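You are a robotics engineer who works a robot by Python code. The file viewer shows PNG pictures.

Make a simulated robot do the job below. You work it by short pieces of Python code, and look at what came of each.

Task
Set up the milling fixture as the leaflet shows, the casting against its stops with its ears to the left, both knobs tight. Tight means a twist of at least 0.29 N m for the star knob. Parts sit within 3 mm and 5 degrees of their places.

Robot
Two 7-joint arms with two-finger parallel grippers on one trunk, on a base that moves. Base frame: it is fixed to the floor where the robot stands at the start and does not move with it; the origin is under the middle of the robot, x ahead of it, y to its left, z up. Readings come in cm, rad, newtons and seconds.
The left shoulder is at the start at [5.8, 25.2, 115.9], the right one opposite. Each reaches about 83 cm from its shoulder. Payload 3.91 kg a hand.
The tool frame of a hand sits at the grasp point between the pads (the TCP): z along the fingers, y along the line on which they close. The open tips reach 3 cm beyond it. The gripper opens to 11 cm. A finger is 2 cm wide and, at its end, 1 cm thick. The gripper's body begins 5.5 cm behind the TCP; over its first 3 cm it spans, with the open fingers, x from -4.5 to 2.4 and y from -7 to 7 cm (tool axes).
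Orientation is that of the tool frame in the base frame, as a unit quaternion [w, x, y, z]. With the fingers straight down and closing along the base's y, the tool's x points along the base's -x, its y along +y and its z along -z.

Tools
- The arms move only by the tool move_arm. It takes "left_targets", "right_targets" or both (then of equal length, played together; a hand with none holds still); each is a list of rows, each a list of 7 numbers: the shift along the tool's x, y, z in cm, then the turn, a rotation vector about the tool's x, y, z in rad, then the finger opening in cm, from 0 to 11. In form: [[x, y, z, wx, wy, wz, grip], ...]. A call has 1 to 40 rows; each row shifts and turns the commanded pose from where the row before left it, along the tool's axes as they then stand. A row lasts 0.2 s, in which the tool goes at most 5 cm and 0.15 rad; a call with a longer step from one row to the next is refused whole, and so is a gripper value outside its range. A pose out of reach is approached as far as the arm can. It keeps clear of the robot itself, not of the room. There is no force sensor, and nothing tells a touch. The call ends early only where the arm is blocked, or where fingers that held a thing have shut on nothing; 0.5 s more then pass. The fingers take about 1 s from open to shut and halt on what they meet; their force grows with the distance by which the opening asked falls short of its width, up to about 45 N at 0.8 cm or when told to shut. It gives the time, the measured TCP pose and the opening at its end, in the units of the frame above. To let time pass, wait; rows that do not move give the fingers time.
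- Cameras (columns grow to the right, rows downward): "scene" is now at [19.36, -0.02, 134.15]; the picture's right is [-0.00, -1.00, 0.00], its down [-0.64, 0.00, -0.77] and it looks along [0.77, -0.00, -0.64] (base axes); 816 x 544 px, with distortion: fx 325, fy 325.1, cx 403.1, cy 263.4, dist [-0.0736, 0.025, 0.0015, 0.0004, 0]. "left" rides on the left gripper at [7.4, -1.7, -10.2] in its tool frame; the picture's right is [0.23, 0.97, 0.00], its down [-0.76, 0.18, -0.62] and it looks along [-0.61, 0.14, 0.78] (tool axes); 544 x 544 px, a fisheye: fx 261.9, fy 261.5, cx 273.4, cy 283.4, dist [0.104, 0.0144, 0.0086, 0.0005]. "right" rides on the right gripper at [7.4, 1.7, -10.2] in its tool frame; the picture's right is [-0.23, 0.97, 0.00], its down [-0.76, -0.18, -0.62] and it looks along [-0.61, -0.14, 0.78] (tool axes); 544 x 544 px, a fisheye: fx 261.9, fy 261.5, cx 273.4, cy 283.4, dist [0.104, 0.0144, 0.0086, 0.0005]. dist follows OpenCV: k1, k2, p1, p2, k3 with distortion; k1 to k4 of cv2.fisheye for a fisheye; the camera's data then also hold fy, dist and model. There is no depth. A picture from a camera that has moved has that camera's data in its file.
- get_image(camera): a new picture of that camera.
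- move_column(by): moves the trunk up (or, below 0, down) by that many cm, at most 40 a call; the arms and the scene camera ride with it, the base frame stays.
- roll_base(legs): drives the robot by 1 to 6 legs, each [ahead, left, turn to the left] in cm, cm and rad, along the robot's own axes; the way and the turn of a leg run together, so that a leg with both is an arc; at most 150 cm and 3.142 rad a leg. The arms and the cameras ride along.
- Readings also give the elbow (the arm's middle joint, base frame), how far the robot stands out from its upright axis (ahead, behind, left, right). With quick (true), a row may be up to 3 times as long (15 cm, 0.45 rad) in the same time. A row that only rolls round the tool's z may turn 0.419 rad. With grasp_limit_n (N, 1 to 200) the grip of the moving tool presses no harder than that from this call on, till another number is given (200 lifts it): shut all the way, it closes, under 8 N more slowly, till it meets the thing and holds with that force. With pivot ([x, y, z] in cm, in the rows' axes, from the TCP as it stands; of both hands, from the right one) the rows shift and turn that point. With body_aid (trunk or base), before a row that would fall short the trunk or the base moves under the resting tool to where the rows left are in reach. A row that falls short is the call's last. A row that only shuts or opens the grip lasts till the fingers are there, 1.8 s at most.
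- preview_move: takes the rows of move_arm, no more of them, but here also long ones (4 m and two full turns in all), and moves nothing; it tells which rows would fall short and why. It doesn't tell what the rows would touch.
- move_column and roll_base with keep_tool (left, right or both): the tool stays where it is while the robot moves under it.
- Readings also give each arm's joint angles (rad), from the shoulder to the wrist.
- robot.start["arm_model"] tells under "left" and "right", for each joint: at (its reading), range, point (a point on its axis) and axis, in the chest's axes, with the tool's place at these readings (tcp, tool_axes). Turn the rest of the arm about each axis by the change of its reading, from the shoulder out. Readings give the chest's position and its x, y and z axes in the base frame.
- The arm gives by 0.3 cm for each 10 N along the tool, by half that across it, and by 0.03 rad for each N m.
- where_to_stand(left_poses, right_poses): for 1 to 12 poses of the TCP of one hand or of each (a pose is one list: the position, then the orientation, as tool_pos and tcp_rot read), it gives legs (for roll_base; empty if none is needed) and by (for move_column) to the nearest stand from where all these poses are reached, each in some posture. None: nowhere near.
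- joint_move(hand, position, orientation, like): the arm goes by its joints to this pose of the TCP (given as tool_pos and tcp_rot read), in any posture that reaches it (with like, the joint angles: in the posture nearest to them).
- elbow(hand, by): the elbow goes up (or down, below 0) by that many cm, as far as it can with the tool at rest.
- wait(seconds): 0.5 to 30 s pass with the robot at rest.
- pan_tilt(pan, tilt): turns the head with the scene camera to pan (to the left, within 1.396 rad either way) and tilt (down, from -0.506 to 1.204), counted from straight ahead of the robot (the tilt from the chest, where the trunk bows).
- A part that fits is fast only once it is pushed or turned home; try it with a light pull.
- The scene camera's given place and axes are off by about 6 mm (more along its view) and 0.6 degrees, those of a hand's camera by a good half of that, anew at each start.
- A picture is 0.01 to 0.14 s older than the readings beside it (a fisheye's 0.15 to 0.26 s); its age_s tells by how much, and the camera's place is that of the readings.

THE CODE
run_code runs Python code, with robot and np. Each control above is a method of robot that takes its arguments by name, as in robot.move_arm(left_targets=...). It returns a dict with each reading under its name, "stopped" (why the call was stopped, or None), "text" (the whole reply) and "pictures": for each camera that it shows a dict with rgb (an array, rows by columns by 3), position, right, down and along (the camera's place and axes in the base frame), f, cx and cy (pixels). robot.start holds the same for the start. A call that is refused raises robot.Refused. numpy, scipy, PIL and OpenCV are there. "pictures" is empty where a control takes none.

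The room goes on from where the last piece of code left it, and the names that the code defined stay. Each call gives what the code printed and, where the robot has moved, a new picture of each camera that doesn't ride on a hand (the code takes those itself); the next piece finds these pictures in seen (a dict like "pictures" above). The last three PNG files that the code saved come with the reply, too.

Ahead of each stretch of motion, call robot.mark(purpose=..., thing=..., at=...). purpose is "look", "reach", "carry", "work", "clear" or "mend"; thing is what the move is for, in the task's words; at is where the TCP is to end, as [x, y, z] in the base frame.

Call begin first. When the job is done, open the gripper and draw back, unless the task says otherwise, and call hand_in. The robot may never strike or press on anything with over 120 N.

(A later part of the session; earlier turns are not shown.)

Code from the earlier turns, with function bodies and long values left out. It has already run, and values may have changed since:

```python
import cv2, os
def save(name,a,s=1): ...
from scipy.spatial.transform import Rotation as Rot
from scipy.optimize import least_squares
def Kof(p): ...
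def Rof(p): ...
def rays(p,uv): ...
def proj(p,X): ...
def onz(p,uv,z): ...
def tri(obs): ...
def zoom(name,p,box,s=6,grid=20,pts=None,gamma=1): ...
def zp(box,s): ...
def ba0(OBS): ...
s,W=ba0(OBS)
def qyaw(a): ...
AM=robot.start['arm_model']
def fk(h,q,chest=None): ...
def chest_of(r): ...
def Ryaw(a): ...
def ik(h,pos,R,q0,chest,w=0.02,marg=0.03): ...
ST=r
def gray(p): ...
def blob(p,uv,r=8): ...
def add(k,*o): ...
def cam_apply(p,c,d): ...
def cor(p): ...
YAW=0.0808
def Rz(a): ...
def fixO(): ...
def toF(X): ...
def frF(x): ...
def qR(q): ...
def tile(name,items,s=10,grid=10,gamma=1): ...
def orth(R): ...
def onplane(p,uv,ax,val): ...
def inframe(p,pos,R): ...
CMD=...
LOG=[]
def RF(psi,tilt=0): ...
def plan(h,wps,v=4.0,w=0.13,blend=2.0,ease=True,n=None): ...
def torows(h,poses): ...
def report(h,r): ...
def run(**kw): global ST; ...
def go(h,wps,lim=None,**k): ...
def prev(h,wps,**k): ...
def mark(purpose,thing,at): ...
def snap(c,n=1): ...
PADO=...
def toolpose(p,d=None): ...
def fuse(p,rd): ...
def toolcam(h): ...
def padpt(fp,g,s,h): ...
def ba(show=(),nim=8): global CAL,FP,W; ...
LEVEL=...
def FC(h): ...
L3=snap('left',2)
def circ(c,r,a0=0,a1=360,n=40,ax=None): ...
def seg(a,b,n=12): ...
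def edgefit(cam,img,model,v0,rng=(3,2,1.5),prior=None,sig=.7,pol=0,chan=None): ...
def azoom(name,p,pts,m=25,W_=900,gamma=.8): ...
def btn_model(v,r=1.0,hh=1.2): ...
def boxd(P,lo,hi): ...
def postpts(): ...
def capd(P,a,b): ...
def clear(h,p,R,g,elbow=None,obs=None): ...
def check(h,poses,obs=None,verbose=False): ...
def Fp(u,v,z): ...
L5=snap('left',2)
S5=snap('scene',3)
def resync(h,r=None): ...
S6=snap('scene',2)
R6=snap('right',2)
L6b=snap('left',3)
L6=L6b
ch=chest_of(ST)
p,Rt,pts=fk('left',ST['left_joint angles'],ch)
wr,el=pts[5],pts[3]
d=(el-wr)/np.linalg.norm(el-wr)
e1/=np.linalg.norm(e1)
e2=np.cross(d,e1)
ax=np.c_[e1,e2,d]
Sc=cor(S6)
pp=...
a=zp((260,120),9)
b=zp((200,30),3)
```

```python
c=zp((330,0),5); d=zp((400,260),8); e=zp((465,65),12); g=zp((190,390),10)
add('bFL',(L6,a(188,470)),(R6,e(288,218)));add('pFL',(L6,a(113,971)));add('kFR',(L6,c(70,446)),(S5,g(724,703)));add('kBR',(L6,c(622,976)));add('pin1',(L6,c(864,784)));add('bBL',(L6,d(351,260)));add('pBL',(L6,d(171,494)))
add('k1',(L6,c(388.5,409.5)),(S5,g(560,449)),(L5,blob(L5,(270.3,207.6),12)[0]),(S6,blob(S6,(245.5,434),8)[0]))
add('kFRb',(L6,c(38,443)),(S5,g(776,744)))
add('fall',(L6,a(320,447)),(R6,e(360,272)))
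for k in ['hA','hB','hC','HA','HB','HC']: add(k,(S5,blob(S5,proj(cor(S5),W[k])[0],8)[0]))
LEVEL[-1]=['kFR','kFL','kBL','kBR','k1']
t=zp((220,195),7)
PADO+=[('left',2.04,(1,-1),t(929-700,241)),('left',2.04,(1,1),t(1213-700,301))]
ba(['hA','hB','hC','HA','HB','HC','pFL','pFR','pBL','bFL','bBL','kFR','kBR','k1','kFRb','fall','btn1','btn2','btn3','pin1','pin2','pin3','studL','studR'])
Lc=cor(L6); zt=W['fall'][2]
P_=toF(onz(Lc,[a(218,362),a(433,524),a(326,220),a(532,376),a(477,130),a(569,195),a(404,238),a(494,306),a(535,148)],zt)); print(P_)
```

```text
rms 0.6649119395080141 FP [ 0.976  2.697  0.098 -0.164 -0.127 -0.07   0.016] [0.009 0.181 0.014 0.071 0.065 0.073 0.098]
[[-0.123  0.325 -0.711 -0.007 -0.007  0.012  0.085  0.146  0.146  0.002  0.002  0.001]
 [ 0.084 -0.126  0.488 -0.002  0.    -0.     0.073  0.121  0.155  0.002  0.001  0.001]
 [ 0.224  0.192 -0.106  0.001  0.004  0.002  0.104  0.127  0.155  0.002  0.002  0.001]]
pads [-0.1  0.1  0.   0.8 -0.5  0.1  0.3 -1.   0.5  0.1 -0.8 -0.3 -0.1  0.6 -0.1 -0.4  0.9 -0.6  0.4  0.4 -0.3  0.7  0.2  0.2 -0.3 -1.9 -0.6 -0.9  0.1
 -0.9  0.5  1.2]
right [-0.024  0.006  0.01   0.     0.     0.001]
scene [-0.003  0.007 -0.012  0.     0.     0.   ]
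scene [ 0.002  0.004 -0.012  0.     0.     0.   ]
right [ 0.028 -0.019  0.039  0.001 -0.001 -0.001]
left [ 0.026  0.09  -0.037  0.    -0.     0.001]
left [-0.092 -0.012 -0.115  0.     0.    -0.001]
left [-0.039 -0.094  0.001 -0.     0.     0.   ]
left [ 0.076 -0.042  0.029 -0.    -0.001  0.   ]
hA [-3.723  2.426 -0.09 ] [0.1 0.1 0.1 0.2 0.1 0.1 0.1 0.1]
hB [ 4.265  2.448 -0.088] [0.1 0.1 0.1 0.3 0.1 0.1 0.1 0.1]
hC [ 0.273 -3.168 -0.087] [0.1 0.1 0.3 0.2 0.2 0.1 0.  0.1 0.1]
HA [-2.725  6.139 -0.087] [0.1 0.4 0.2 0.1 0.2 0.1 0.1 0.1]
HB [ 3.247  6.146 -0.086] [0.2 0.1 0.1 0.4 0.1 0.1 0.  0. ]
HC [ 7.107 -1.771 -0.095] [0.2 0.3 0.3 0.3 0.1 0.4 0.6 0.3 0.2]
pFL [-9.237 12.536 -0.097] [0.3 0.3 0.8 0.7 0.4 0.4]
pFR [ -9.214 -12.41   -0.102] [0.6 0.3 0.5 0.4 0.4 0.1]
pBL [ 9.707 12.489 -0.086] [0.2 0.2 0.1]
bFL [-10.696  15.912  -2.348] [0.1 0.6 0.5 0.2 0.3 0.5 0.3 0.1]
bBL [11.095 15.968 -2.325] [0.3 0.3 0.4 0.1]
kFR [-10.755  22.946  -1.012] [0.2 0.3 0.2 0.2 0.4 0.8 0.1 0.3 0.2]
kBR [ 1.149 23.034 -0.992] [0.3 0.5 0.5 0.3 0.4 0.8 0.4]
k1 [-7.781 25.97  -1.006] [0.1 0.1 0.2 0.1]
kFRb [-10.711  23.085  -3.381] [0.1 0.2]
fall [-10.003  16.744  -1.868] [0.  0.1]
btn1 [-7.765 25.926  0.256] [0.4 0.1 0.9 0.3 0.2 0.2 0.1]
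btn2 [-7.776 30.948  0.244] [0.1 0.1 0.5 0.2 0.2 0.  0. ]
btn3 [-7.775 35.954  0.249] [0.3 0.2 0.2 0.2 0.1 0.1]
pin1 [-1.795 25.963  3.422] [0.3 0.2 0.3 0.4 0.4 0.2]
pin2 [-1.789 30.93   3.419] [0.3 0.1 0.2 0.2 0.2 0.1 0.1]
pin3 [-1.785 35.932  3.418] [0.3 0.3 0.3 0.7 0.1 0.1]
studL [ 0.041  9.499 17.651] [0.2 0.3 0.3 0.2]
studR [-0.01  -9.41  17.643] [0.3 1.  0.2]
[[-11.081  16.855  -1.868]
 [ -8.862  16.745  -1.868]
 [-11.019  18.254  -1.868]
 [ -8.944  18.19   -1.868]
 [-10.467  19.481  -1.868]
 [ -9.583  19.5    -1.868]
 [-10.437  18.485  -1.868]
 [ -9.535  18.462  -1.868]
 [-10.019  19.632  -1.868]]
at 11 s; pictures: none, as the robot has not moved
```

```python
FO=fixO()
print(toF(W['fall']),toF(W['bFL']))
fb=toF(W['fall'])
Rp=RF(-90,-45); print(Rz(YAW).T@Rp)
corner=np.array([FC('right')[0]-1.0,FC('right')[1],FC('right')[2]])
pick=frF([fb[0],fb[1]+0.5,fb[2]-0.85])-Rp@corner; print('pick',toF(pick))
pre=pick-Rp[:,2]*3+[0,0,2]
btn_t=Rp.T@(frF(fb+[0,1.35,0])-pick); print('head bottom in tool',btn_t)
resync('right'); CMD['right']['p']=np.array([59.8,-27.17,120.16]);CMD['right']['R']=Ryaw(0.0865)
for psi in (-20,0,20):
    Rq=RF(psi,45); pl=W['hB']+[0,0,0.7]-Rq@btn_t
    wps=[(Fp(-12,0,17),RF(-55,-20),3.8),(pre,Rp,3.8),(pick,None,None),(pick+[0,0,7],None,2),(Fp(-8,6,8),RF(-50,0),None),(pl+[0,0,4]-Rz(YAW+np.radians(psi))@[6,0,0],RF(psi,40),None),(pl+[0,0,3],Rq,None),(pl,Rq,None)]
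    print(psi); check('right',plan('right',wps),verbose=(psi==20))
    r=robot.preview_move(right_targets=torows('right',plan('right',wps,n=40))); print(r['text'])
```

```text
[-10.017  16.705  -1.778] [-10.71   15.873  -2.258]
[[-0.     1.    -0.   ]
 [ 0.707  0.     0.707]
 [ 0.707  0.    -0.707]]
pick [-10.033  16.054   0.035]
head bottom in tool [0.133 0.016 2.697]
-20
36 rows; min clear {'body': -1.4, 'bump': 2.3, 'fing': 1.6, 'cam': 4.9, 'brk': 4.9, 'disc': 1.6, 'wrist': 3.8, 'fore': 3.0} ikerr 13.78 q [-1.12  2.54  1.29  2.37 -2.43  1.58 -1.02] elbow [ 61. -43. 116.]
right hand would fall short: row 11, 12, 13, 14, 15, 16, 17, 18, 19, 20, 21, 22, 23, 24, 25, 26, 27, 28, 29, 30, 31, 32, 33, 34, 35, 36, 38, 39, 40 (row 11: joint 2 at its end (1 is at the shoulder); short by 1.6 cm and 0.052 rad; the last pose is in reach with the trunk moved by 5.0 cm; with body_aid the robot looks for a place from which the rows are in reach)
0
38 rows; min clear {'body': 0.5, 'bump': 4.2, 'fing': 3.4, 'cam': 5.3, 'brk': 6.4, 'disc': 4.3, 'wrist': 5.9, 'fore': 3.1} ikerr 10.52 q [-1.12  2.54  1.24  2.39 -2.56  1.42 -1.24] elbow [ 61. -43. 116.]
right hand would fall short: row 11, 12, 13, 14, 15, 16, 17, 18, 19, 20, 21, 22, 23, 24, 25, 26, 27, 28, 29, 30, 32, 33, 35, 40 (row 11: joint 2 at its end (1 is at the shoulder); short by 3.2 cm and 0.122 rad; another posture of the arm reaches the last pose; with body_aid the robot looks for a place from which the rows are in reach)
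20
[ -5.3 -20.1  30. ] [ 0.27  2.41  0.62  2.12 -0.68  1.41 -2.3 ] 0.0 [ 39. -49. 141.] ('fing', 10.6)
[ -5.9 -18.2  28.8] [ 0.26  2.47  0.61  2.15 -0.62  1.34 -2.21] 0.0 [ 39. -48. 142.] ('fing', 9.3)
[ -6.8 -15.6  27.1] [ 0.24  2.53  0.61  2.18 -0.55  1.25 -2.08] 0.0 [ 40. -46. 143.] ('fing', 7.7)
[ -7.7 -13.   25.4] [ 0.14  2.53  0.71  2.22 -0.55  1.2  -1.86] 0.0 [ 43. -46. 143.] ('fing', 6.8)
[ -8.5 -10.4  23.7] [ 0.03  2.52  0.82  2.24 -0.58  1.15 -1.64] 0.0 [ 45. -46. 141.] ('fing', 6.9)
[-9.4 -7.8 22.1] [-0.12  2.51  0.96  2.27 -0.65  1.12 -1.38] 0.0 [ 49. -45. 139.] ('fing', 7.9)
[-10.3  -5.2  20.4] [-0.28  2.52  1.1   2.29 -0.73  1.08 -1.12] 0.0 [ 52. -45. 137.] ('bump', 9.1)
[-11.1  -2.6  18.7] [-0.51  2.52  1.3   2.31 -0.89  1.09 -0.81] 0.0 [ 56. -44. 133.] ('bump', 8.5)
[-11.7  -0.   16.8] [-0.84  2.54  1.57  2.33 -1.11  1.2  -0.5 ] 0.32 [ 60. -43. 125.] ('bump', 8.5)
[-11.7   2.4  14.8] [-0.93  2.54  1.57  2.35 -1.24  1.11 -0.36] 1.26 [ 61. -43. 122.] ('body', 8.3)
[-11.3   4.8  12.6] [-1.05  2.54  1.57  2.37 -1.4   1.03 -0.23] 2.03 [ 61. -43. 119.] ('body', 6.5)
[-11.    7.2  10.4] [-1.12  2.54  1.53  2.38 -1.56  0.92 -0.11] 2.91 [ 61. -43. 117.] ('body', 5.2)
[-10.6   9.6   8.2] [-1.12  2.54  1.42  2.38 -1.72  0.76  0.04] 4.14 [ 61. -43. 116.] ('body', 3.9)
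[-10.3  12.    5.9] [-1.12  2.54  1.32  2.38 -1.91  0.62  0.23] 5.8 [ 61. -43. 116.] ('body', 3.5)
[-10.1  14.1   3.3] [-1.12  2.54  1.22  2.37 -2.09  0.51  0.39] 7.98 [ 61. -43. 116.] ('fore', 3.2)
[-10.   15.6   2.1] [-1.12  2.54  1.19  2.36 -2.16  0.47  0.44] 9.53 [ 61. -43. 116.] ('fore', 3.1)
[-10.   16.    3.9] [-1.12  2.54  1.24  2.37 -2.09  0.5   0.41] 9.48 [ 61. -43. 116.] ('fore', 3.3)
[-9.9 15.6  6.4] [-1.12  2.54  1.33  2.37 -1.96  0.58  0.31] 8.8 [ 61. -43. 116.] ('body', 3.1)
[-9.7 14.5  7.2] [-1.12  2.54  1.38  2.37 -1.83  0.67  0.16] 8.47 [ 61. -43. 116.] ('body', 2.6)
[-9.5 13.3  7.3] [-1.12  2.54  1.42  2.35 -1.74  0.77  0.02] 8.38 [ 61. -43. 116.] ('body', 2.2)
[-9.2 12.   7.4] [-1.12  2.54  1.45  2.34 -1.67  0.88 -0.1 ] 8.46 [ 61. -43. 116.] ('body', 1.8)
[-9.  10.8  7.5] [-1.12  2.54  1.48  2.34 -1.62  0.99 -0.21] 8.67 [ 61. -43. 116.] ('body', 1.6)
[-8.7  9.6  7.7] [-1.12  2.54  1.51  2.33 -1.59  1.09 -0.3 ] 8.99 [ 61. -43. 117.] ('body', 1.5)
[-8.5  8.3  7.8] [-1.12  2.54  1.53  2.33 -1.57  1.2  -0.38] 9.37 [ 61. -43. 117.] ('body', 1.5)
[-8.2  7.1  7.9] [-1.12  2.54  1.55  2.34 -1.57  1.3  -0.46] 9.79 [ 61. -43. 117.] ('body', 1.6)
[-7.9  6.1  7.9] [-1.12  2.54  1.56  2.35 -1.59  1.37 -0.54] 10.03 [ 61. -43. 117.] ('body', 1.7)
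[-7.5  5.3  7.9] [-1.12  2.54  1.56  2.36 -1.65  1.41 -0.63] 9.94 [ 61. -43. 117.] ('body', 1.8)
[-7.   4.8  7.7] [-1.12  2.54  1.55  2.38 -1.71  1.44 -0.72] 9.62 [ 61. -43. 117.] ('body', 2.0)
[-6.6  4.2  7.6] [-1.12  2.54  1.54  2.41 -1.79  1.45 -0.81] 9.19 [ 61. -43. 117.] ('body', 2.3)
[-6.1  3.6  7.5] [-1.12  2.54  1.53  2.43 -1.86  1.47 -0.89] 8.67 [ 61. -43. 117.] ('body', 2.7)
[-5.7  3.   7.4] [-1.12  2.54  1.51  2.45 -1.94  1.48 -0.98] 8.05 [ 61. -43. 117.] ('body', 3.2)
[-5.2  2.4  7.3] [-1.12  2.54  1.49  2.47 -2.02  1.48 -1.07] 7.33 [ 61. -43. 117.] ('body', 3.8)
[-4.8  1.9  7.1] [-1.12  2.54  1.47  2.48 -2.11  1.48 -1.16] 6.52 [ 61. -43. 116.] ('body', 4.4)
[-4.3  1.3  7. ] [-1.12  2.54  1.44  2.48 -2.18  1.46 -1.26] 5.66 [ 61. -43. 116.] ('fing', 4.7)
[-3.9  0.7  6.9] [-1.12  2.54  1.41  2.48 -2.26  1.44 -1.36] 4.79 [ 61. -43. 116.] ('body', 4.7)
[-3.3  0.2  6.8] [-1.12  2.54  1.38  2.48 -2.35  1.41 -1.44] 3.92 [ 61. -43. 116.] ('body', 3.9)
[-1.5  0.4  6.4] [-1.12  2.54  1.33  2.48 -2.46  1.39 -1.48] 3.2 [ 61. -43. 116.] ('body', 3.2)
[1.1 1.2 5.3] [-1.12  2.54  1.28  2.43 -2.55  1.32 -1.49] 3.52 [ 61. -43. 116.] ('body', 3.1)
[2.5 1.7 3.7] [-1.12  2.54  1.22  2.38 -2.62  1.26 -1.47] 4.09 [ 61. -43. 116.] ('body', 2.5)
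[2.6 1.8 2.7] [-1.12  2.54  1.19  2.38 -2.65  1.23 -1.46] 4.33 [ 61. -43. 116.] ('body', 2.5)
40 rows; min clear {'body': 1.5, 'bump': 5.3, 'fing': 4.2, 'cam': 5.3, 'brk': 6.5, 'disc': 4.3, 'wrist': 5.6, 'fore': 3.1} ikerr 10.03 q [-1.12  2.54  1.19  2.38 -2.65  1.23 -1.46] elbow [ 61. -43. 116.]
right hand would fall short: row 10, 11, 12, 13, 14, 15, 16, 17, 18, 19, 20, 21, 22, 23, 24, 25, 26, 32, 33, 34, 35, 36 (row 10: joint 2 at its end (1 is at the shoulder); short by 1.9 cm and 0.07 rad; another posture of the arm reaches the last pose; with body_aid the robot looks for a place from which the rows are in reach)
at 11 s; pictures: scene
```

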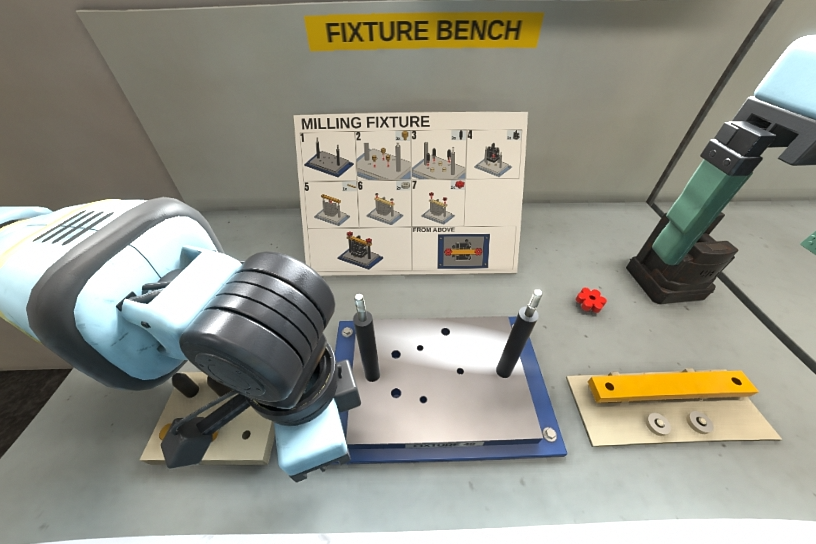

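```python
_clear=clear
def clear(h,p,R,g,elbow=None,obs=None):
    d=_clear(h,p,R,g,None,obs)
    if elbow is not None:
        O=postpts() if obs is None else obs; w=p-19*R[:,2]; u=np.array(elbow)-w; u/=np.linalg.norm(u)
        d['fore']=round(float((np.minimum(capd(O[:,:3],w+11*u,np.array(elbow))-6.5,capd(O[:,:3],w,w+11*u)-4)-O[:,3]).min()),1)
    return d
def ik_el(h,pos,R,q0,ez,chest=None):
    chest=chest or chest_of(ST); lo,hi=np.array(AM[h]['range']).T
    def f(q):
        p,Rt,pts=fk(h,q,chest); return np.r_[p-pos,30*cv2.Rodrigues(R.T@Rt)[0].ravel(),.05*(pts[3][2]-ez),.002*(q-q0)]
    s=least_squares(f,np.clip(q0,lo+.031,hi-.031),bounds=(lo+.03,hi-.03)); return s.x,np.linalg.norm(s.fun[:6]),fk(h,s.x,chest)[2][3]
def check(h,poses,obs=None,verbose=False,q=None):
    ch=chest_of(ST); q=np.array(ST[h+'_joint angles']) if q is None else q; m={}; em=0
    for p,R,g in poses:
        q,e=ik(h,p,R,q,ch); el=fk(h,q,ch)[2][3]; c=clear(h,p,R,g,el,obs); em=max(em,e)
        for k in c: m[k]=min(m.get(k,99),c[k])
        if verbose: print(np.round(toF(p),1),np.round(q,2),round(e,2),np.round(el),min(c.items(),key=lambda x:x[1]))
    print(len(poses),'rows; min clear',m,'ikerr',round(em,2),'q',np.round(q,2),'elbow',np.round(el))
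corner=FC('left')-[1,0,0]
pick=frF([fb[0],fb[1]+0.5,fb[2]-0.85])-Rp@corner; pre=pick+[0,0,3.5]; btn_t=Rp.T@(frF(fb+[0,1.35,0])-pick)
q0=np.array(ST['left_joint angles'])
for ez in (117,122,127,132):
    q,e,el=ik_el('left',pick,Rp,q0,ez); print(ez,np.round(q,2),round(e,2),el,clear('left',pick,Rp,3.8,el))
for hole,psi in (('hC',0),('hB',20)):
    Rq=RF(psi,45); pl=W[hole]+[0,0,0.7]-Rq@btn_t
    wps=[(pre,Rp,3.8),(pick,None,None),(pick+[0,0,5],None,2),(Fp(-11,5,7),RF(-50,0),None),(pl+[0,0,4]-Rz(YAW+np.radians(psi))@[6,0,0],RF(psi,40),None),(pl+[0,0,3],Rq,None),(pl,Rq,None)]
    check('left',plan('left',wps),verbose=True)
    r=robot.preview_move(left_targets=torows('left',plan('left',wps,n=40))); print(r['text'])
```

```text
117 [ 2.07  0.04 -2.04  2.04  1.73 -1.84  0.41] 0.0 [ 59.957  22.569 117.   ] {'body': 3.2, 'bump': 6.9, 'fing': 5.5, 'cam': 8.6, 'brk': 7.4, 'disc': 5.1, 'wrist': 5.3, 'fore': 0.2}
122 [ 2.23 -0.06 -2.18  2.04  1.83 -1.65  0.37] 0.0 [ 59.444  19.492 121.972] {'body': 3.2, 'bump': 6.9, 'fing': 5.5, 'cam': 8.6, 'brk': 7.4, 'disc': 5.1, 'wrist': 5.3, 'fore': 0.6}
127 [ 2.41 -0.2  -2.31  2.04  1.97 -1.42  0.29] 0.0 [ 57.579  14.965 126.999] {'body': 3.2, 'bump': 6.9, 'fing': 5.5, 'cam': 8.6, 'brk': 7.4, 'disc': 5.1, 'wrist': 5.3, 'fore': 2.0}
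132 [ 2.58 -0.37 -2.43  2.04  2.14 -1.19  0.16] 0.0 [ 54.23    9.473 130.869] {'body': 3.2, 'bump': 6.9, 'fing': 5.5, 'cam': 8.6, 'brk': 7.4, 'disc': 5.1, 'wrist': 5.3, 'fore': 4.0}
[-10.2  13.7   7.8] [ 2.04  0.5  -1.6   2.38  1.61 -1.56  0.64] 0.0 [ 56.  37. 117.] ('body', 4.4)
[-10.1  14.    7.3] [ 2.07  0.45 -1.65  2.34  1.64 -1.59  0.61] 0.0 [ 57.  35. 118.] ('body', 4.0)
[-10.1  14.4   6.7] [ 2.11  0.38 -1.72  2.3   1.69 -1.63  0.58] 0.0 [ 57.  33. 119.] ('body', 3.4)
[-10.   14.7   6. ] [ 2.14  0.31 -1.78  2.25  1.73 -1.67  0.54] 0.0 [ 58.  31. 120.] ('body', 2.9)
[-10.   15.1   5.4] [ 2.17  0.24 -1.85  2.2   1.76 -1.7   0.5 ] 0.0 [ 59.  29. 121.] ('body', 2.7)
[-10.   15.5   4.7] [ 2.19  0.16 -1.92  2.15  1.79 -1.74  0.46] 0.0 [ 59.  26. 121.] ('body', 2.9)
[-9.9 15.8  4. ] [ 2.2   0.09 -1.99  2.11  1.82 -1.77  0.42] 0.0 [ 59.  24. 121.] ('fore', 2.5)
[-9.9 16.1  2.4] [ 2.16  0.04 -2.04  2.07  1.8  -1.8   0.4 ] 0.0 [ 60.  22. 120.] ('fore', 1.1)
[-9.9 16.1  2.5] [ 2.17  0.03 -2.05  2.06  1.81 -1.8   0.39] 0.0 [ 60.  22. 120.] ('fore', 1.1)
[-9.9 15.7  4.3] [ 2.18  0.06 -1.98  2.08  1.84 -1.83  0.42] 0.0 [ 60.  23. 121.] ('fore', 2.0)
[-10.   14.6   5.4] [ 2.19  0.08 -1.93  2.09  1.86 -1.8   0.47] 0.0 [ 59.  24. 122.] ('fore', 2.9)
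[-10.2  13.2   5.6] [ 2.2   0.1  -1.89  2.09  1.86 -1.74  0.54] 0.0 [ 59.  24. 122.] ('body', 2.9)
[-10.3  11.9   5.8] [ 2.2   0.12 -1.86  2.1   1.85 -1.68  0.62] 0.0 [ 59.  25. 122.] ('body', 3.0)
[-10.4  10.5   6.1] [ 2.2   0.14 -1.82  2.11  1.83 -1.62  0.7 ] 0.0 [ 59.  26. 122.] ('body', 3.1)
[-10.6   9.1   6.3] [ 2.19  0.16 -1.79  2.13  1.8  -1.56  0.79] 0.0 [ 59.  26. 122.] ('body', 3.4)
[-10.7   7.8   6.5] [ 2.19  0.18 -1.77  2.15  1.76 -1.5   0.89] 0.0 [ 59.  27. 122.] ('body', 3.8)
[-10.9   6.4   6.8] [ 2.18  0.19 -1.74  2.18  1.71 -1.44  1.  ] 0.0 [ 59.  27. 122.] ('body', 4.2)
[-10.9   5.2   6.9] [ 2.18  0.19 -1.73  2.21  1.64 -1.38  1.12] 0.0 [ 59.  27. 122.] ('body', 4.7)
[-10.6   4.1   7. ] [ 2.19  0.17 -1.73  2.23  1.56 -1.36  1.26] 0.0 [ 59.  27. 122.] ('body', 5.1)
[-10.2   3.2   6.9] [ 2.2   0.14 -1.74  2.24  1.48 -1.37  1.42] 0.0 [ 59.  26. 122.] ('body', 5.5)
[-9.8  2.2  6.9] [ 2.2   0.1  -1.75  2.25  1.39 -1.39  1.58] 0.0 [ 59.  24. 122.] ('body', 6.0)
[-9.4  1.3  6.8] [ 2.2   0.06 -1.76  2.25  1.31 -1.43  1.73] 0.0 [ 59.  23. 122.] ('body', 6.6)
[-9.1  0.4  6.8] [ 2.21  0.01 -1.77  2.24  1.24 -1.47  1.89] 0.0 [ 59.  21. 122.] ('body', 7.3)
[-8.7 -0.6  6.7] [ 2.21 -0.05 -1.79  2.22  1.19 -1.52  2.03] 0.0 [ 59.  19. 123.] ('fore', 7.8)
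[-8.3 -1.5  6.7] [ 2.22 -0.11 -1.81  2.19  1.14 -1.58  2.17] 0.0 [ 59.  17. 123.] ('fing', 6.9)
[-7.7 -2.4  6.6] [ 2.23 -0.17 -1.84  2.16  1.11 -1.62  2.29] 0.0 [ 59.  15. 123.] ('fing', 5.7)
[-5.9 -3.   6.3] [ 2.23 -0.2  -1.87  2.11  1.06 -1.64  2.34] 0.0 [ 59.  14. 123.] ('fing', 3.9)
[-3.1 -3.1  5.2] [ 2.2  -0.18 -1.92  2.05  0.98 -1.63  2.31] 0.0 [ 59.  15. 122.] ('fing', 2.7)
[-1.7 -3.1  3.6] [ 2.12 -0.16 -1.94  2.01  0.88 -1.65  2.27] 0.0 [ 59.  16. 119.] ('fing', 2.7)
[-1.6 -3.1  2.6] [ 2.09 -0.16 -1.96  2.    0.85 -1.66  2.27] 0.0 [ 60.  16. 118.] ('fore', 2.5)
30 rows; min clear {'body': 2.7, 'bump': 4.5, 'fing': 2.7, 'cam': 9.0, 'brk': 7.3, 'disc': 4.8, 'wrist': 4.7, 'fore': 1.1} ikerr 0.0 q [ 2.09 -0.16 -1.96  2.    0.85 -1.66  2.27] elbow [ 60.  16. 118.]
every row is in reach
[-10.2  13.7   7.8] [ 2.04  0.5  -1.6   2.38  1.61 -1.56  0.64] 0.0 [ 56.  37. 117.] ('body', 4.4)
[-10.1  14.    7.3] [ 2.07  0.45 -1.65  2.34  1.64 -1.59  0.61] 0.0 [ 57.  35. 118.] ('body', 4.0)
[-10.1  14.4   6.6] [ 2.11  0.38 -1.72  2.29  1.69 -1.63  0.58] 0.0 [ 57.  33. 119.] ('body', 3.4)
[-10.   14.8   6. ] [ 2.14  0.31 -1.79  2.25  1.73 -1.67  0.54] 0.0 [ 58.  31. 120.] ('body', 2.9)
[-10.   15.1   5.3] [ 2.17  0.23 -1.85  2.2   1.76 -1.71  0.5 ] 0.0 [ 59.  29. 121.] ('body', 2.7)
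[-10.   15.5   4.7] [ 2.19  0.16 -1.92  2.15  1.8  -1.74  0.46] 0.0 [ 59.  26. 121.] ('body', 2.9)
[-9.9 15.9  3.9] [ 2.2   0.08 -1.99  2.11  1.82 -1.77  0.42] 0.0 [ 59.  24. 121.] ('fore', 2.5)
[-9.9 16.1  2.4] [ 2.16  0.04 -2.04  2.07  1.8  -1.8   0.4 ] 0.0 [ 60.  22. 120.] ('fore', 1.1)
[-9.9 16.1  2.5] [ 2.17  0.03 -2.05  2.06  1.81 -1.8   0.39] 0.0 [ 60.  22. 120.] ('fore', 1.1)
[-9.9 15.6  4.4] [ 2.18  0.06 -1.98  2.08  1.84 -1.83  0.42] 0.0 [ 60.  23. 121.] ('fore', 2.0)
[-10.   14.5   5.4] [ 2.2   0.08 -1.93  2.09  1.86 -1.79  0.48] 0.0 [ 59.  24. 122.] ('fore', 2.9)
[-10.2  13.1   5.6] [ 2.2   0.1  -1.89  2.09  1.86 -1.74  0.55] 0.0 [ 59.  24. 122.] ('body', 2.9)
[-10.3  11.8   5.8] [ 2.2   0.12 -1.85  2.1   1.85 -1.68  0.63] 0.0 [ 59.  25. 122.] ('body', 3.0)
[-10.5  10.4   6.1] [ 2.2   0.14 -1.82  2.11  1.83 -1.62  0.71] 0.0 [ 59.  26. 122.] ('body', 3.1)
[-10.6   9.    6.3] [ 2.19  0.16 -1.79  2.13  1.8  -1.55  0.8 ] 0.0 [ 59.  26. 122.] ('body', 3.4)
[-10.7   7.6   6.5] [ 2.19  0.18 -1.76  2.16  1.76 -1.49  0.9 ] 0.0 [ 59.  27. 122.] ('body', 3.8)
[-10.9   6.3   6.8] [ 2.18  0.19 -1.74  2.18  1.7  -1.43  1.01] 0.0 [ 59.  27. 122.] ('body', 4.3)
[-10.7   5.2   6.9] [ 2.18  0.19 -1.73  2.21  1.64 -1.38  1.13] 0.0 [ 59.  27. 122.] ('body', 4.6)
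[-10.2   4.5   7. ] [ 2.19  0.18 -1.74  2.22  1.57 -1.37  1.27] 0.0 [ 59.  27. 122.] ('body', 4.6)
[-9.5  4.   6.9] [ 2.2   0.16 -1.75  2.22  1.51 -1.38  1.41] 0.0 [ 59.  26. 122.] ('body', 4.5)
[-8.8  3.5  6.9] [ 2.21  0.13 -1.76  2.22  1.45 -1.4   1.56] 0.0 [ 59.  25. 123.] ('body', 4.5)
[-8.   3.   6.9] [ 2.22  0.1  -1.77  2.22  1.39 -1.43  1.7 ] 0.0 [ 59.  24. 123.] ('body', 4.7)
[-7.3  2.6  6.8] [ 2.23  0.07 -1.79  2.2   1.35 -1.47  1.84] 0.0 [ 59.  23. 123.] ('body', 4.9)
[-6.6  2.1  6.8] [ 2.23  0.03 -1.8   2.18  1.31 -1.5   1.97] 0.0 [ 59.  22. 123.] ('body', 5.1)
[-5.9  1.6  6.8] [ 2.24 -0.01 -1.82  2.16  1.28 -1.54  2.1 ] 0.0 [ 59.  20. 123.] ('fing', 5.2)
[-5.1  1.1  6.7] [ 2.25 -0.06 -1.84  2.12  1.26 -1.59  2.22] 0.0 [ 59.  19. 124.] ('fing', 5.2)
[-4.4  0.6  6.7] [ 2.25 -0.1  -1.86  2.08  1.25 -1.63  2.34] 0.0 [ 59.  17. 124.] ('body', 5.1)
[-3.6  0.2  6.6] [ 2.26 -0.15 -1.88  2.03  1.24 -1.67  2.45] 0.0 [ 59.  16. 124.] ('body', 4.1)
[-1.7  0.5  6.4] [ 2.25 -0.15 -1.91  1.99  1.21 -1.69  2.48] 0.0 [ 59.  16. 123.] ('body', 3.3)
[1.  1.4 5.2] [ 2.22 -0.13 -1.96  1.95  1.13 -1.69  2.46] 0.0 [ 59.  17. 122.] ('body', 3.2)
[2.4 1.9 3.6] [ 2.15 -0.11 -1.98  1.92  1.04 -1.71  2.43] 0.0 [ 60.  18. 120.] ('fore', 1.5)
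[2.4 1.9 2.6] [ 2.13 -0.11 -1.99  1.91  1.01 -1.71  2.43] 0.0 [ 60.  18. 119.] ('fore', 0.8)
32 rows; min clear {'body': 2.4, 'bump': 5.3, 'fing': 4.3, 'cam': 6.1, 'brk': 7.3, 'disc': 4.8, 'wrist': 4.7, 'fore': 0.8} ikerr 0.0 q [ 2.13 -0.11 -1.99  1.91  1.01 -1.71  2.43] elbow [ 60.  18. 119.]
every row is in reach
at 11 s; pictures: scene
```

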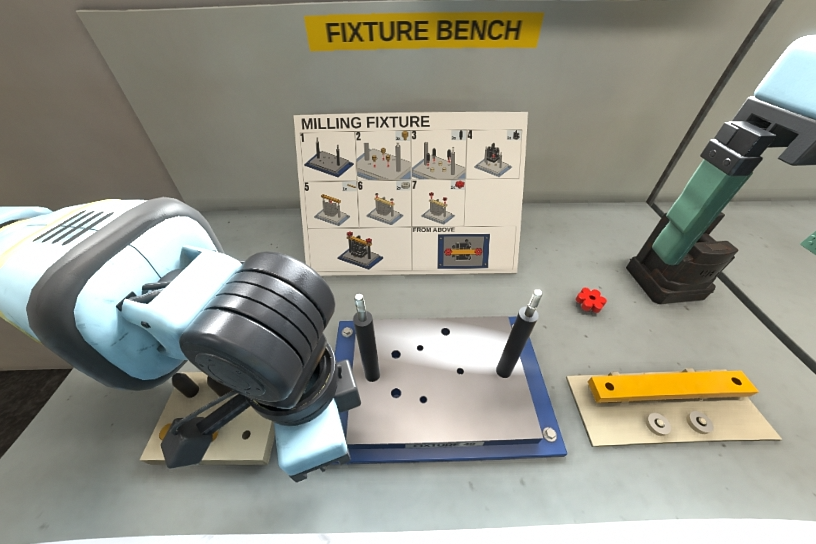

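```python
mark("mend","fallen rest button",pick)
r=robot.elbow(hand='left',by=10); ST=r; report('left',r); print(r['left_elbow'])
CMD['left']['R']=RF(-70)
CMD['left']['p']=(CMD['left']['p']+np.array(r['left_tool_pos']))/2
wps=[(Fp(-11,15,6),RF(-80,-22),3),(pre,Rp,3.8)]
check('left',plan('left',wps))
go('left',wps)
L7=snap('left',2);S7=snap('scene',2);R7=snap('right',2); fuse(L7,ST)
print(ST['left_elbow'],clear('left',pick,Rp,3.8,np.array(ST['left_elbow'])-[0,0,3]))
zoom('a.png',L7,(0,0,544,400),2,gamma=.8,grid=50)
zoom('b.png',R7,(340,0,544,260),4,gamma=.8,grid=20)
```

```text
left t 12.3 F [-10.16  13.6    7.95] err [ 0.01 -0.05  0.01] [-0.001 -0.002 -0.002] gap 0.0 q [2.395, 0.456, -1.915, 2.389, 1.709, -1.203, 0.621] stop None
[54.37, 35.59, 127.11]
9 rows; min clear {'body': 3.2, 'bump': 5.9, 'fing': 5.5, 'cam': 9.2, 'brk': 7.4, 'disc': 5.0, 'wrist': 4.9, 'fore': 2.9} ikerr 0.0 q [ 2.36 -0.06 -2.16  2.08  1.94 -1.61  0.33] elbow [ 58.  19. 126.]
left t 14.6 F [-9.83 16.04  3.6 ] err [ 0.06 -0.08 -0.01] [-0.001  0.003  0.   ] gap 3.57 q [2.321, -0.033, -2.121, 2.075, 1.915, -1.663, 0.342] stop None
  >> ["left joints allow a turn about the tool's z of: [3.316, -1.396]"]
[58.83, 20.27, 124.97] {'body': 3.2, 'bump': 6.9, 'fing': 5.5, 'cam': 8.6, 'brk': 7.4, 'disc': 5.1, 'wrist': 5.3, 'fore': 0.8}
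at 15 s; pictures: scene, a.png, b.png
```

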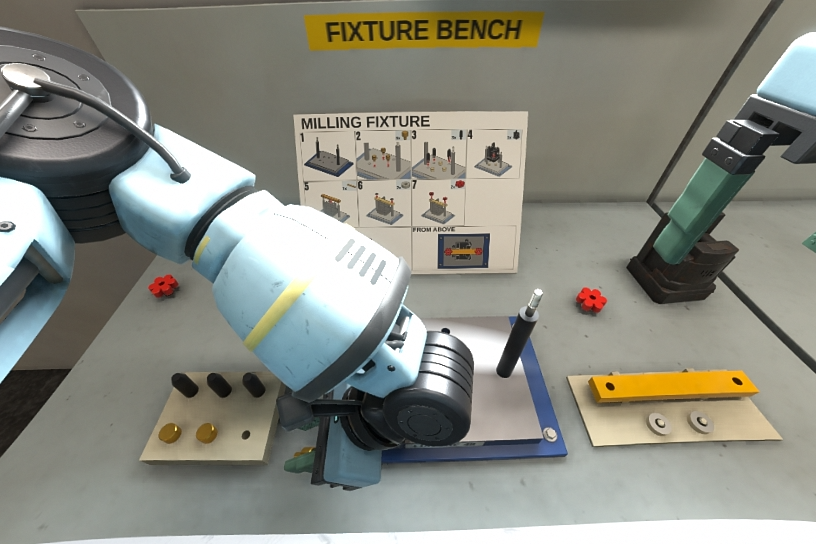

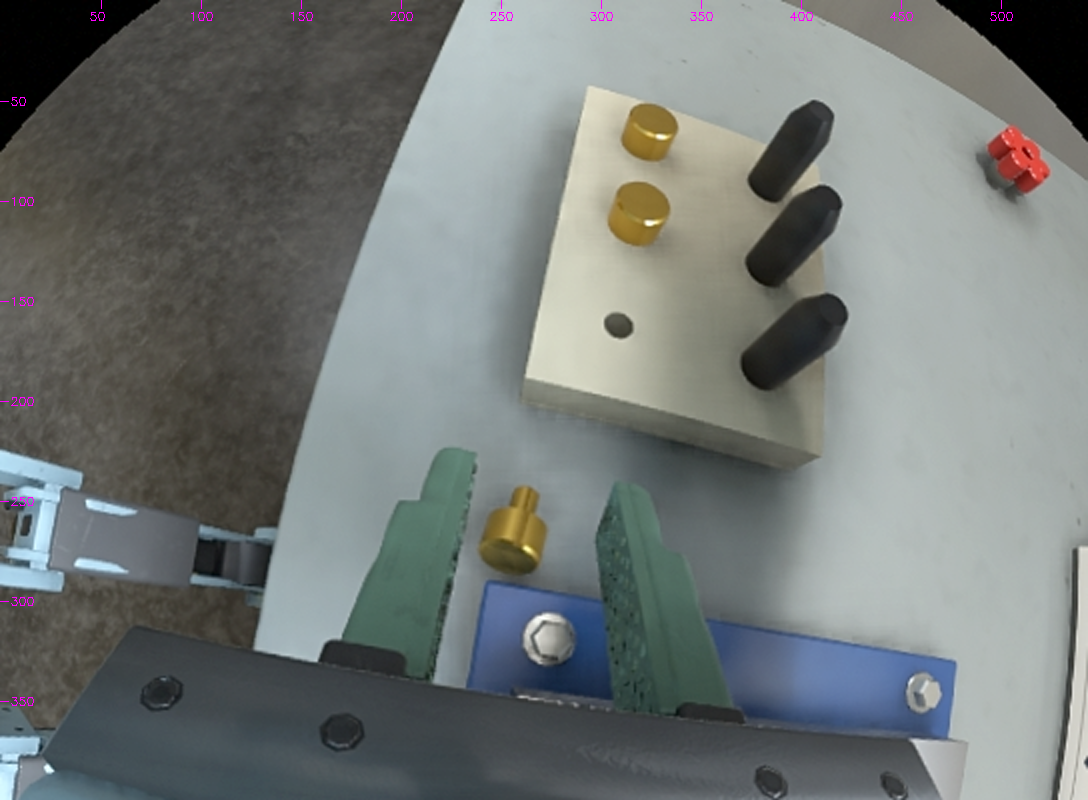

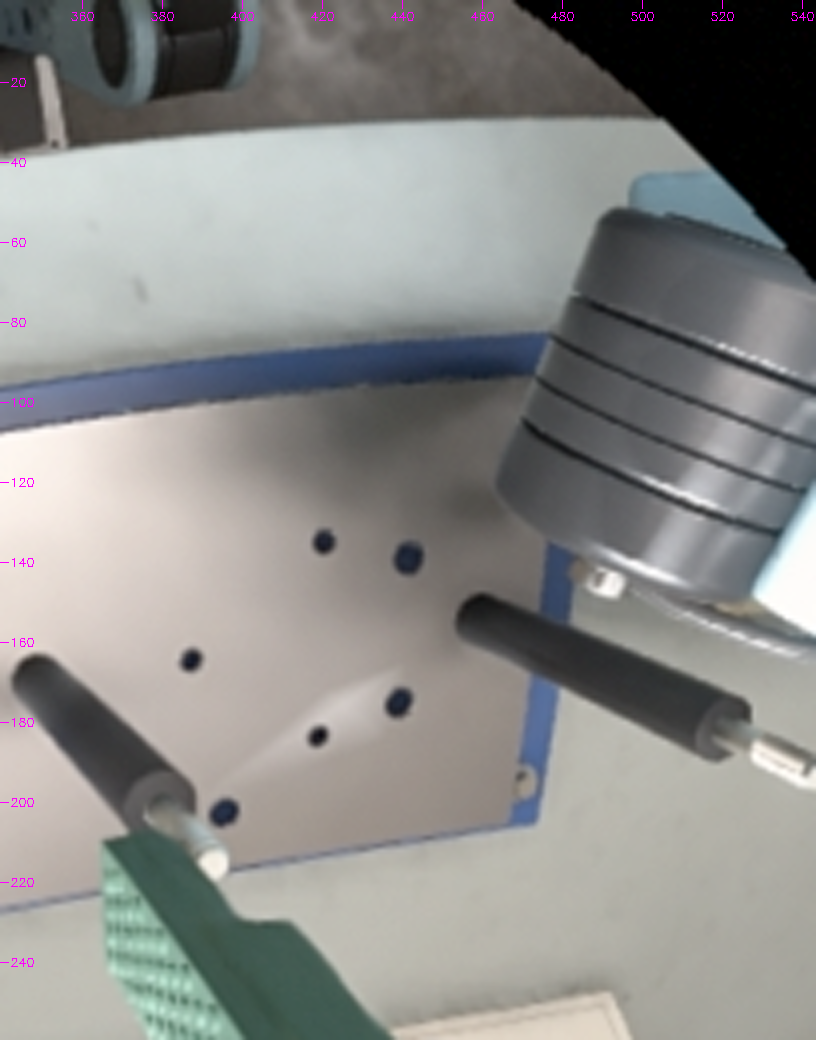

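```python
def fore_rings(h,q,half=6.0,n=3.2,ds=(9,11,14)):
    p,Rt,pts=fk(h,q,chest_of(ST)); wr,el=pts[5],pts[4]; d=(el-wr)/np.linalg.norm(el-wr); e1=np.cross(d,Rt[:,2]);e1/=np.linalg.norm(e1); e2=np.cross(d,e1)
    a=np.linspace(0,2*np.pi,100); r=half/(np.abs(np.cos(a))**n+np.abs(np.sin(a))**n)**(1/n)
    return np.vstack([wr+d*s+np.outer(r*np.cos(a),e1)+np.outer(r*np.sin(a),e2) for s in ds]),np.c_[e1,e2,d],wr
pp,ax,wr=fore_rings('left',ST['left_joint angles'],ds=(9.5,))
print((W['studL']-wr+[0,0,3.5])@ax)
zoom('c.png',S7,(180,170,500,500),3,pts=proj(cor(S7),pp))
zoom('a.png',L7,(225,225,325,345),8,grid=10,gamma=.8)
zoom('b.png',L7,(250,35,544,245),4,grid=20,gamma=.8)
```

```text
[-6.704 -0.708 10.548]
at 15 s; pictures: c.png, a.png, b.png
```

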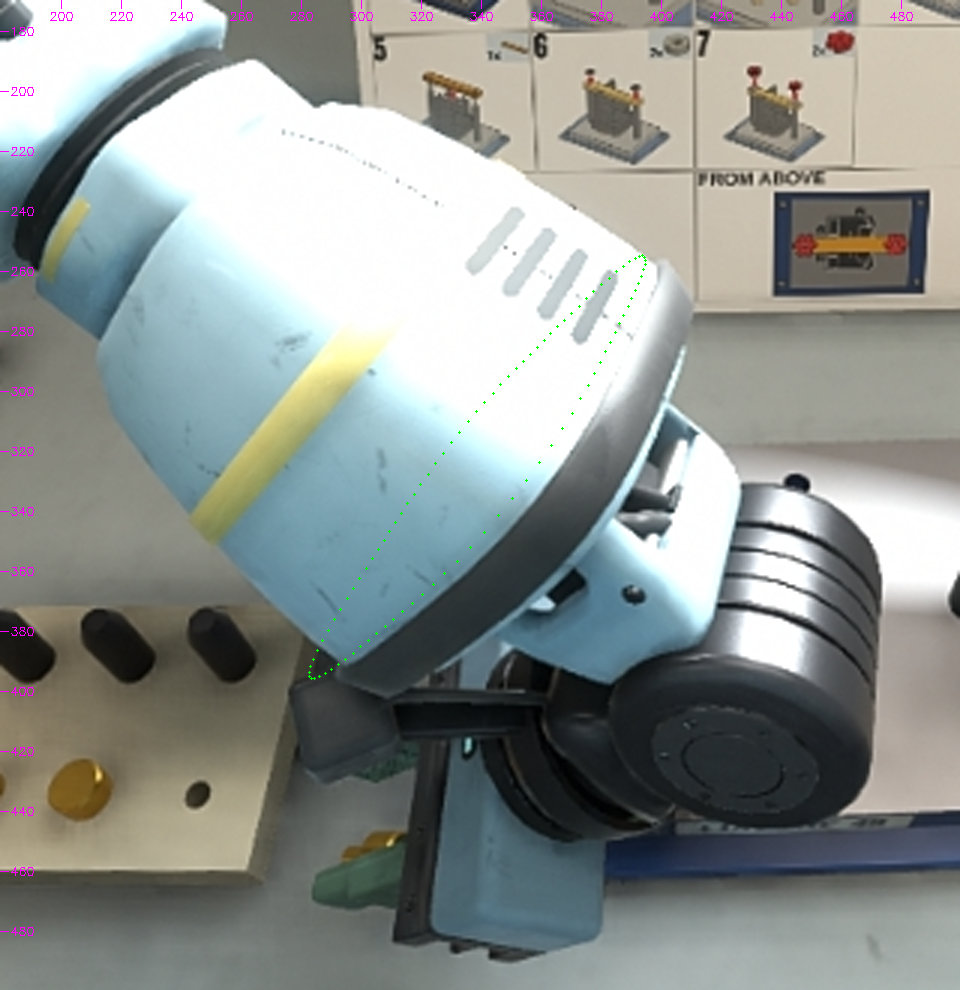

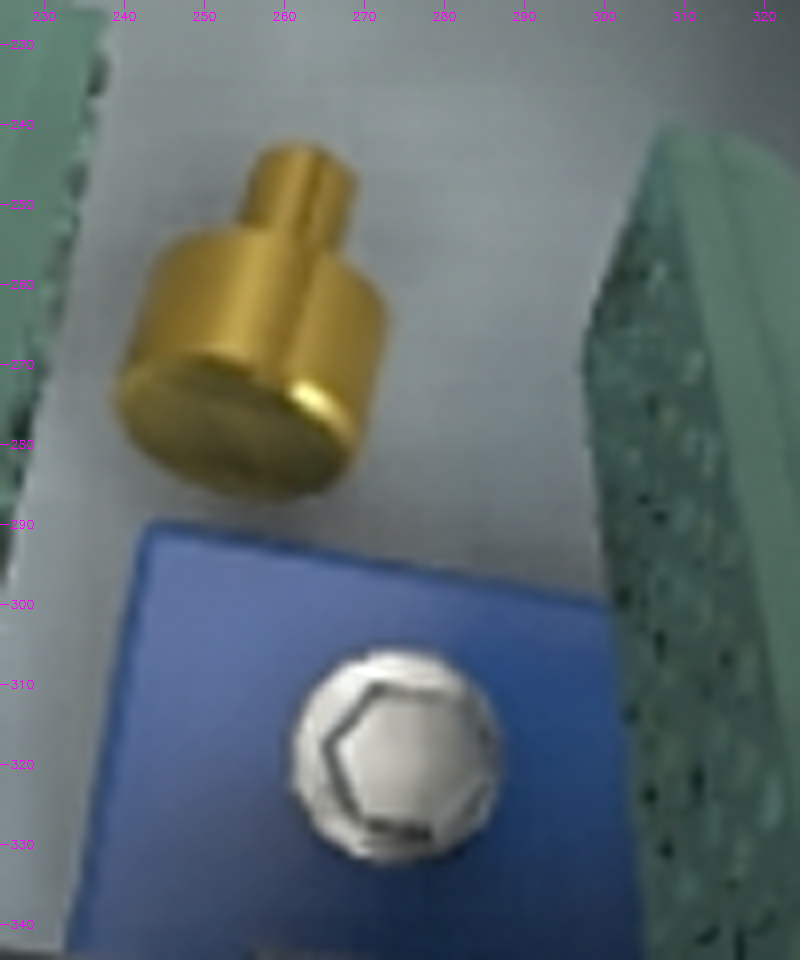

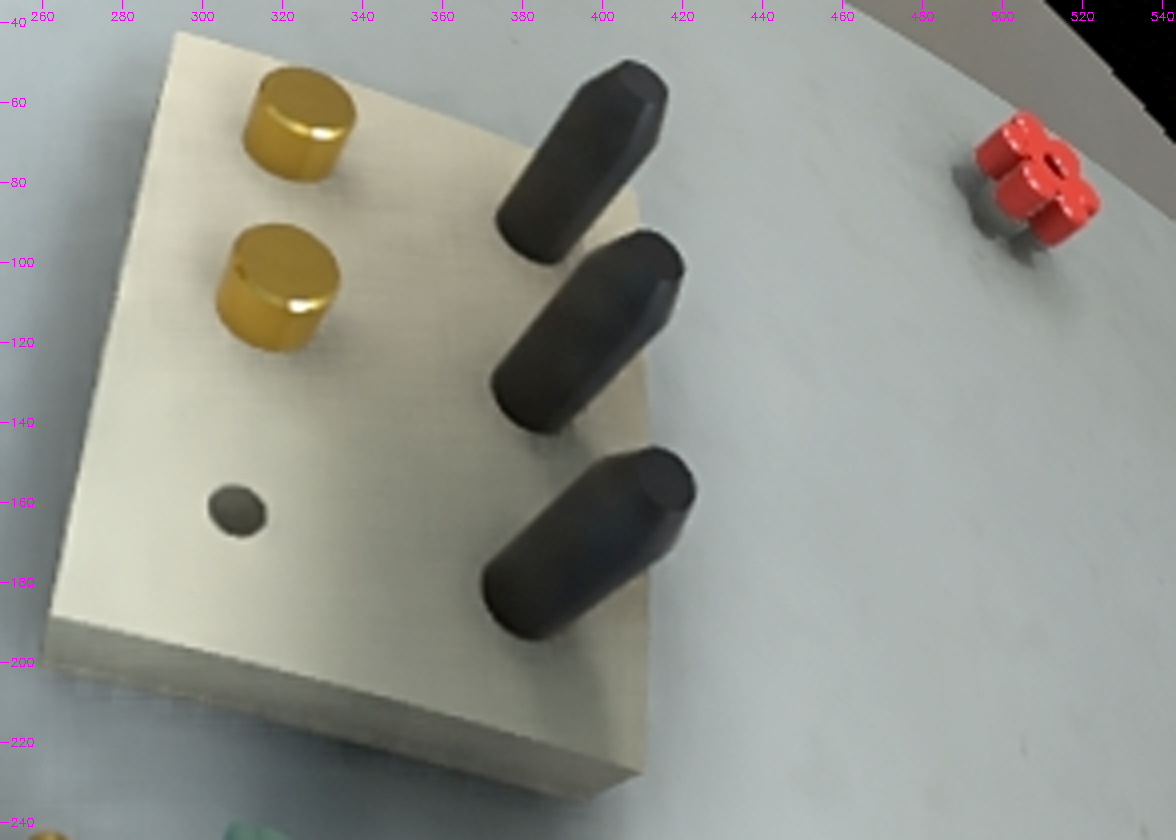

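```python
a=zp((225,225),8); b=zp((250,35),4)
add('fall',(L7,a(234,430)));add('bFL',(L7,a(147,527)));add('kFR',(L7,b(51,616)));add('kBR',(L7,b(642,772)));add('kFL',(L7,b(177,31)));add('k1',(L7,b(237.5,510.5)));add('btn2',(L7,b(286,264)));add('btn3',(L7,b(308,99)))
add('pin1',(L7,b(665,480)));add('pin2',(L7,b(658,257)));add('pin3',(L7,b(644,84)));add('knobL',(L7,b(1054,164)));add('kFRb',(L7,b(44,664)))
PADO+=[('left',3.57,(1,1),a(663,123)),('left',3.57,(-1,1),a(580,352))]
ba(['fall','bFL','kFR','k1','kFRb','btn2','knobL','hA'],3)
def clearq(h,q,g,obs=None):
    O=postpts() if obs is None else obs; p,Rt,pts=fk(h,q,chest_of(ST)); wr=pts[5]; d=(pts[4]-wr)/np.linalg.norm(pts[4]-wr); e1=np.cross(d,Rt[:,2]);e1/=np.linalg.norm(e1)+1e-9; e2=np.cross(d,e1)
    P=(O[:,:3]-wr)@np.c_[e1,e2,d]
    rad=boxd(P*[1,1,0],[-2,-2,-9],[2,2,9])-3.9; axd=np.maximum(6.5-P[:,2],P[:,2]-19)
    d1=np.where((rad>0)|(axd>0),np.hypot(np.maximum(rad,0),np.maximum(axd,0)),np.maximum(rad,axd))
    return round(float((np.minimum(np.minimum(d1,capd(O[:,:3],wr,wr+d*27)-4.2),np.linalg.norm(O[:,:3]-pts[3],axis=1)-8)-O[:,3]).min()),1)
def check(h,poses,obs=None,verbose=False,q=None):
    ch=chest_of(ST); q=np.array(ST[h+'_joint angles']) if q is None else q; m={}; em=0
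    for p,R,g in poses:
        q,e=ik(h,p,R,q,ch); el=fk(h,q,ch)[2][3]; c=clear(h,p,R,g,None,obs); c['fore']=clearq(h,q,g,obs); em=max(em,e)
        for k in c: m[k]=min(m.get(k,99),c[k])
        if verbose: print(np.round(toF(p),1),np.round(q,2),round(e,2),np.round(el),min(c.items(),key=lambda x:x[1]),c['fore'])
    print(len(poses),'rows; min clear',m,'ikerr',round(em,2),'q',np.round(q,2),'elbow',np.round(el)); return min(m.values()),em,q
for ez in (123,125,127,129,131):
    q,e,el=ik_el('left',pick,Rp,q0,ez); print(ez,np.round(q,2),round(e,2),el,clearq('left',q,3.8))
t,R=toolpose(L7); print('actual-cmd',(t-CMD['left']['p'])@Rz(YAW),'corner now',toF(t+R@(FC('left')-[1,0,0])))
r=robot.elbow(hand='left',by=6); ST=r; report('left',r); print(r['left_elbow'])
check('left',plan('left',[(pick,None,None)],v=1.5),verbose=True)
```

```text
rms 0.7128601845954118 FP [ 0.977  2.883  0.105 -0.107 -0.114 -0.048 -0.   ] [0.008 0.1   0.013 0.058 0.059 0.07  0.094]
[[-0.144  0.494 -0.631 -0.007 -0.007  0.013  0.079  0.093  0.103  0.002  0.001  0.001]
 [ 0.107 -0.272  0.586 -0.002  0.    -0.     0.064  0.068  0.093  0.001  0.001  0.001]
 [ 0.202  0.079  0.009  0.002  0.004  0.003  0.102  0.088  0.095  0.002  0.002  0.001]]
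pads [ 0.  -0.   0.2  0.7 -0.3 -0.   0.5 -1.1  0.5 -0.1 -0.5 -0.4  0.3  0.5 -0.2 -0.5  1.3 -0.6 -1.3  0.8 -0.4  0.4  0.4  0.4 -0.2  0.7  0.1  0.2 -0.3
 -1.9 -0.7 -0.9  0.  -0.9  0.6  1.2]
left [-0.112 -0.029 -0.136  0.     0.    -0.001]
left [-0.06  -0.11  -0.02  -0.001  0.001  0.   ]
left [ 0.058 -0.037  0.025 -0.    -0.     0.   ]
fall [-10.122  16.769  -1.9  ] [0.6 0.6 1. ]
bFL [-10.752  15.9    -2.468] [0.1 0.6 0.4 0.2 0.3 0.4 0.3 0.1 0.2]
kFR [-10.801  22.948  -1.156] [0.1 0.3 0.2 0.2 0.4 0.7 0.2 0.2 0.2 0.2]
k1 [-7.818 25.977 -1.161] [0.1 0.2 0.1 0.1 0.1]
kFRb [-10.715  23.125  -3.627] [0.6 0.  0.7]
btn2 [-7.829 30.953  0.141] [0.2 0.1 0.6 0.2 0.2 0.1 0.1 0.2]
knobL [19.306 51.366 -0.855] [0.3 0.3 0.1 0. ]
hA [-3.778  2.403 -0.212] [0.1 0.1 0.1 0.2 0.1 0.2 0.1 0.1]
123 [ 2.27 -0.09 -2.2   2.03  1.86 -1.6   0.35] 0.0 [ 59.201  18.71  122.997] 0.2
125 [ 2.34 -0.14 -2.25  2.03  1.91 -1.51  0.32] 0.0 [ 58.525  16.997 125.   ] 0.6
127 [ 2.41 -0.2  -2.31  2.03  1.97 -1.42  0.29] 0.0 [ 57.55   14.975 126.999] 1.2
129 [ 2.49 -0.28 -2.37  2.03  2.05 -1.31  0.23] 0.0 [ 56.149  12.51  128.993] 1.9
131 [ 2.58 -0.37 -2.42  2.03  2.15 -1.19  0.16] 0.0 [ 54.247   9.621 130.793] 2.9
actual-cmd [0.137 0.056 0.099] corner now [-9.879 17.427  0.877]
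left t 15.4 F [-9.88 15.99  3.6 ] err [ 0.01 -0.13 -0.01] [-0.001  0.001 -0.001] gap 3.57 q [2.499, -0.162, -2.251, 2.075, 2.037, -1.447, 0.251] stop None
[56.39, 16.05, 130.2]
[-9.9 16.1  3.3] [ 2.49 -0.16 -2.25  2.07  2.02 -1.45  0.26] 0.0 [ 57.  16. 130.] ('fore', 2.6) 2.6
[-9.9 16.1  2.5] [ 2.46 -0.16 -2.26  2.07  2.   -1.45  0.27] 0.0 [ 57.  16. 129.] ('fore', 2.1) 2.1
[-9.9 16.1  1.2] [ 2.41 -0.16 -2.27  2.05  1.97 -1.46  0.29] 0.0 [ 58.  16. 127.] ('fore', 1.4) 1.4
[-9.9 16.1  0.4] [ 2.39 -0.17 -2.28  2.04  1.95 -1.46  0.3 ] 0.0 [ 58.  16. 126.] ('fore', 1.0) 1.0
[-9.9 16.1  0.1] [ 2.38 -0.17 -2.28  2.04  1.94 -1.46  0.3 ] 0.0 [ 58.  16. 126.] ('fore', 0.9) 0.9
5 rows; min clear {'body': 3.2, 'bump': 6.9, 'fing': 5.5, 'cam': 8.6, 'brk': 7.4, 'disc': 5.1, 'wrist': 5.3, 'fore': 0.9} ikerr 0.0 q [ 2.38 -0.17 -2.28  2.04  1.94 -1.46  0.3 ] elbow [ 58.  16. 126.]
at 15 s; pictures: scene
```

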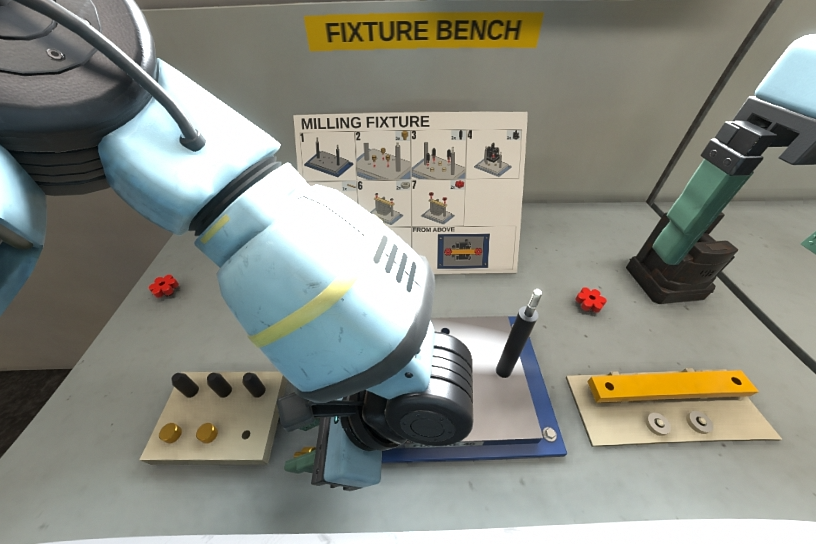

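```python
def torows(h,poses):
    p,R=CMD[h]['p'],CMD[h]['R']; rows=[]
    for q,Q,g in poses:
        rows.append([float(x) for x in np.r_[R.T@(q-p),Rot.from_matrix(R.T@Q).as_rotvec(),round(min(11,max(0,g)),2)]]); p,R=q,Q
    return rows
corner=FC('left')-[.98,0,0]; bias=Rz(YAW)@[0.11,0.02,0.09]
Rp=RF(-93,-45)
pick=frF([-10.11,17.12,-2.78])-Rp@corner-bias
mark("mend","fallen rest button",pick)
wps=[(pick+[0,0,2],Rp,None),(pick,None,None)]
m,_,_=check('left',plan('left',wps,v=1.2))
go('left',wps,v=1.2)
print(clearq('left',ST['left_joint angles'],3.8))
L8=snap('left',2);R8=snap('right',2); fuse(L8,ST)
zoom('a.png',L8,(205,190,335,330),7,grid=10,gamma=.8)
zoom('b.png',R8,(340,0,544,260),4,gamma=.8,grid=20)
```

```text
6 rows; min clear {'body': 3.3, 'bump': 7.0, 'fing': 5.6, 'cam': 9.2, 'brk': 7.4, 'disc': 5.2, 'wrist': 5.8, 'fore': 1.3} ikerr 0.0 q [ 2.36 -0.18 -2.27  2.05  1.91 -1.47  0.3 ] elbow [ 58.  16. 126.]
left t 16.9 F [-10.18  15.84  -0.02] err [-0.01  0.01  0.04] [-0.002  0.004 -0.001] gap 3.57 q [2.276, -0.113, -2.213, 2.047, 1.848, -1.578, 0.333] stop None
  >> ["left joints allow a turn about the tool's z of: [3.316, -1.047]"]
0.7
at 17 s; pictures: scene, a.png, b.png
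```

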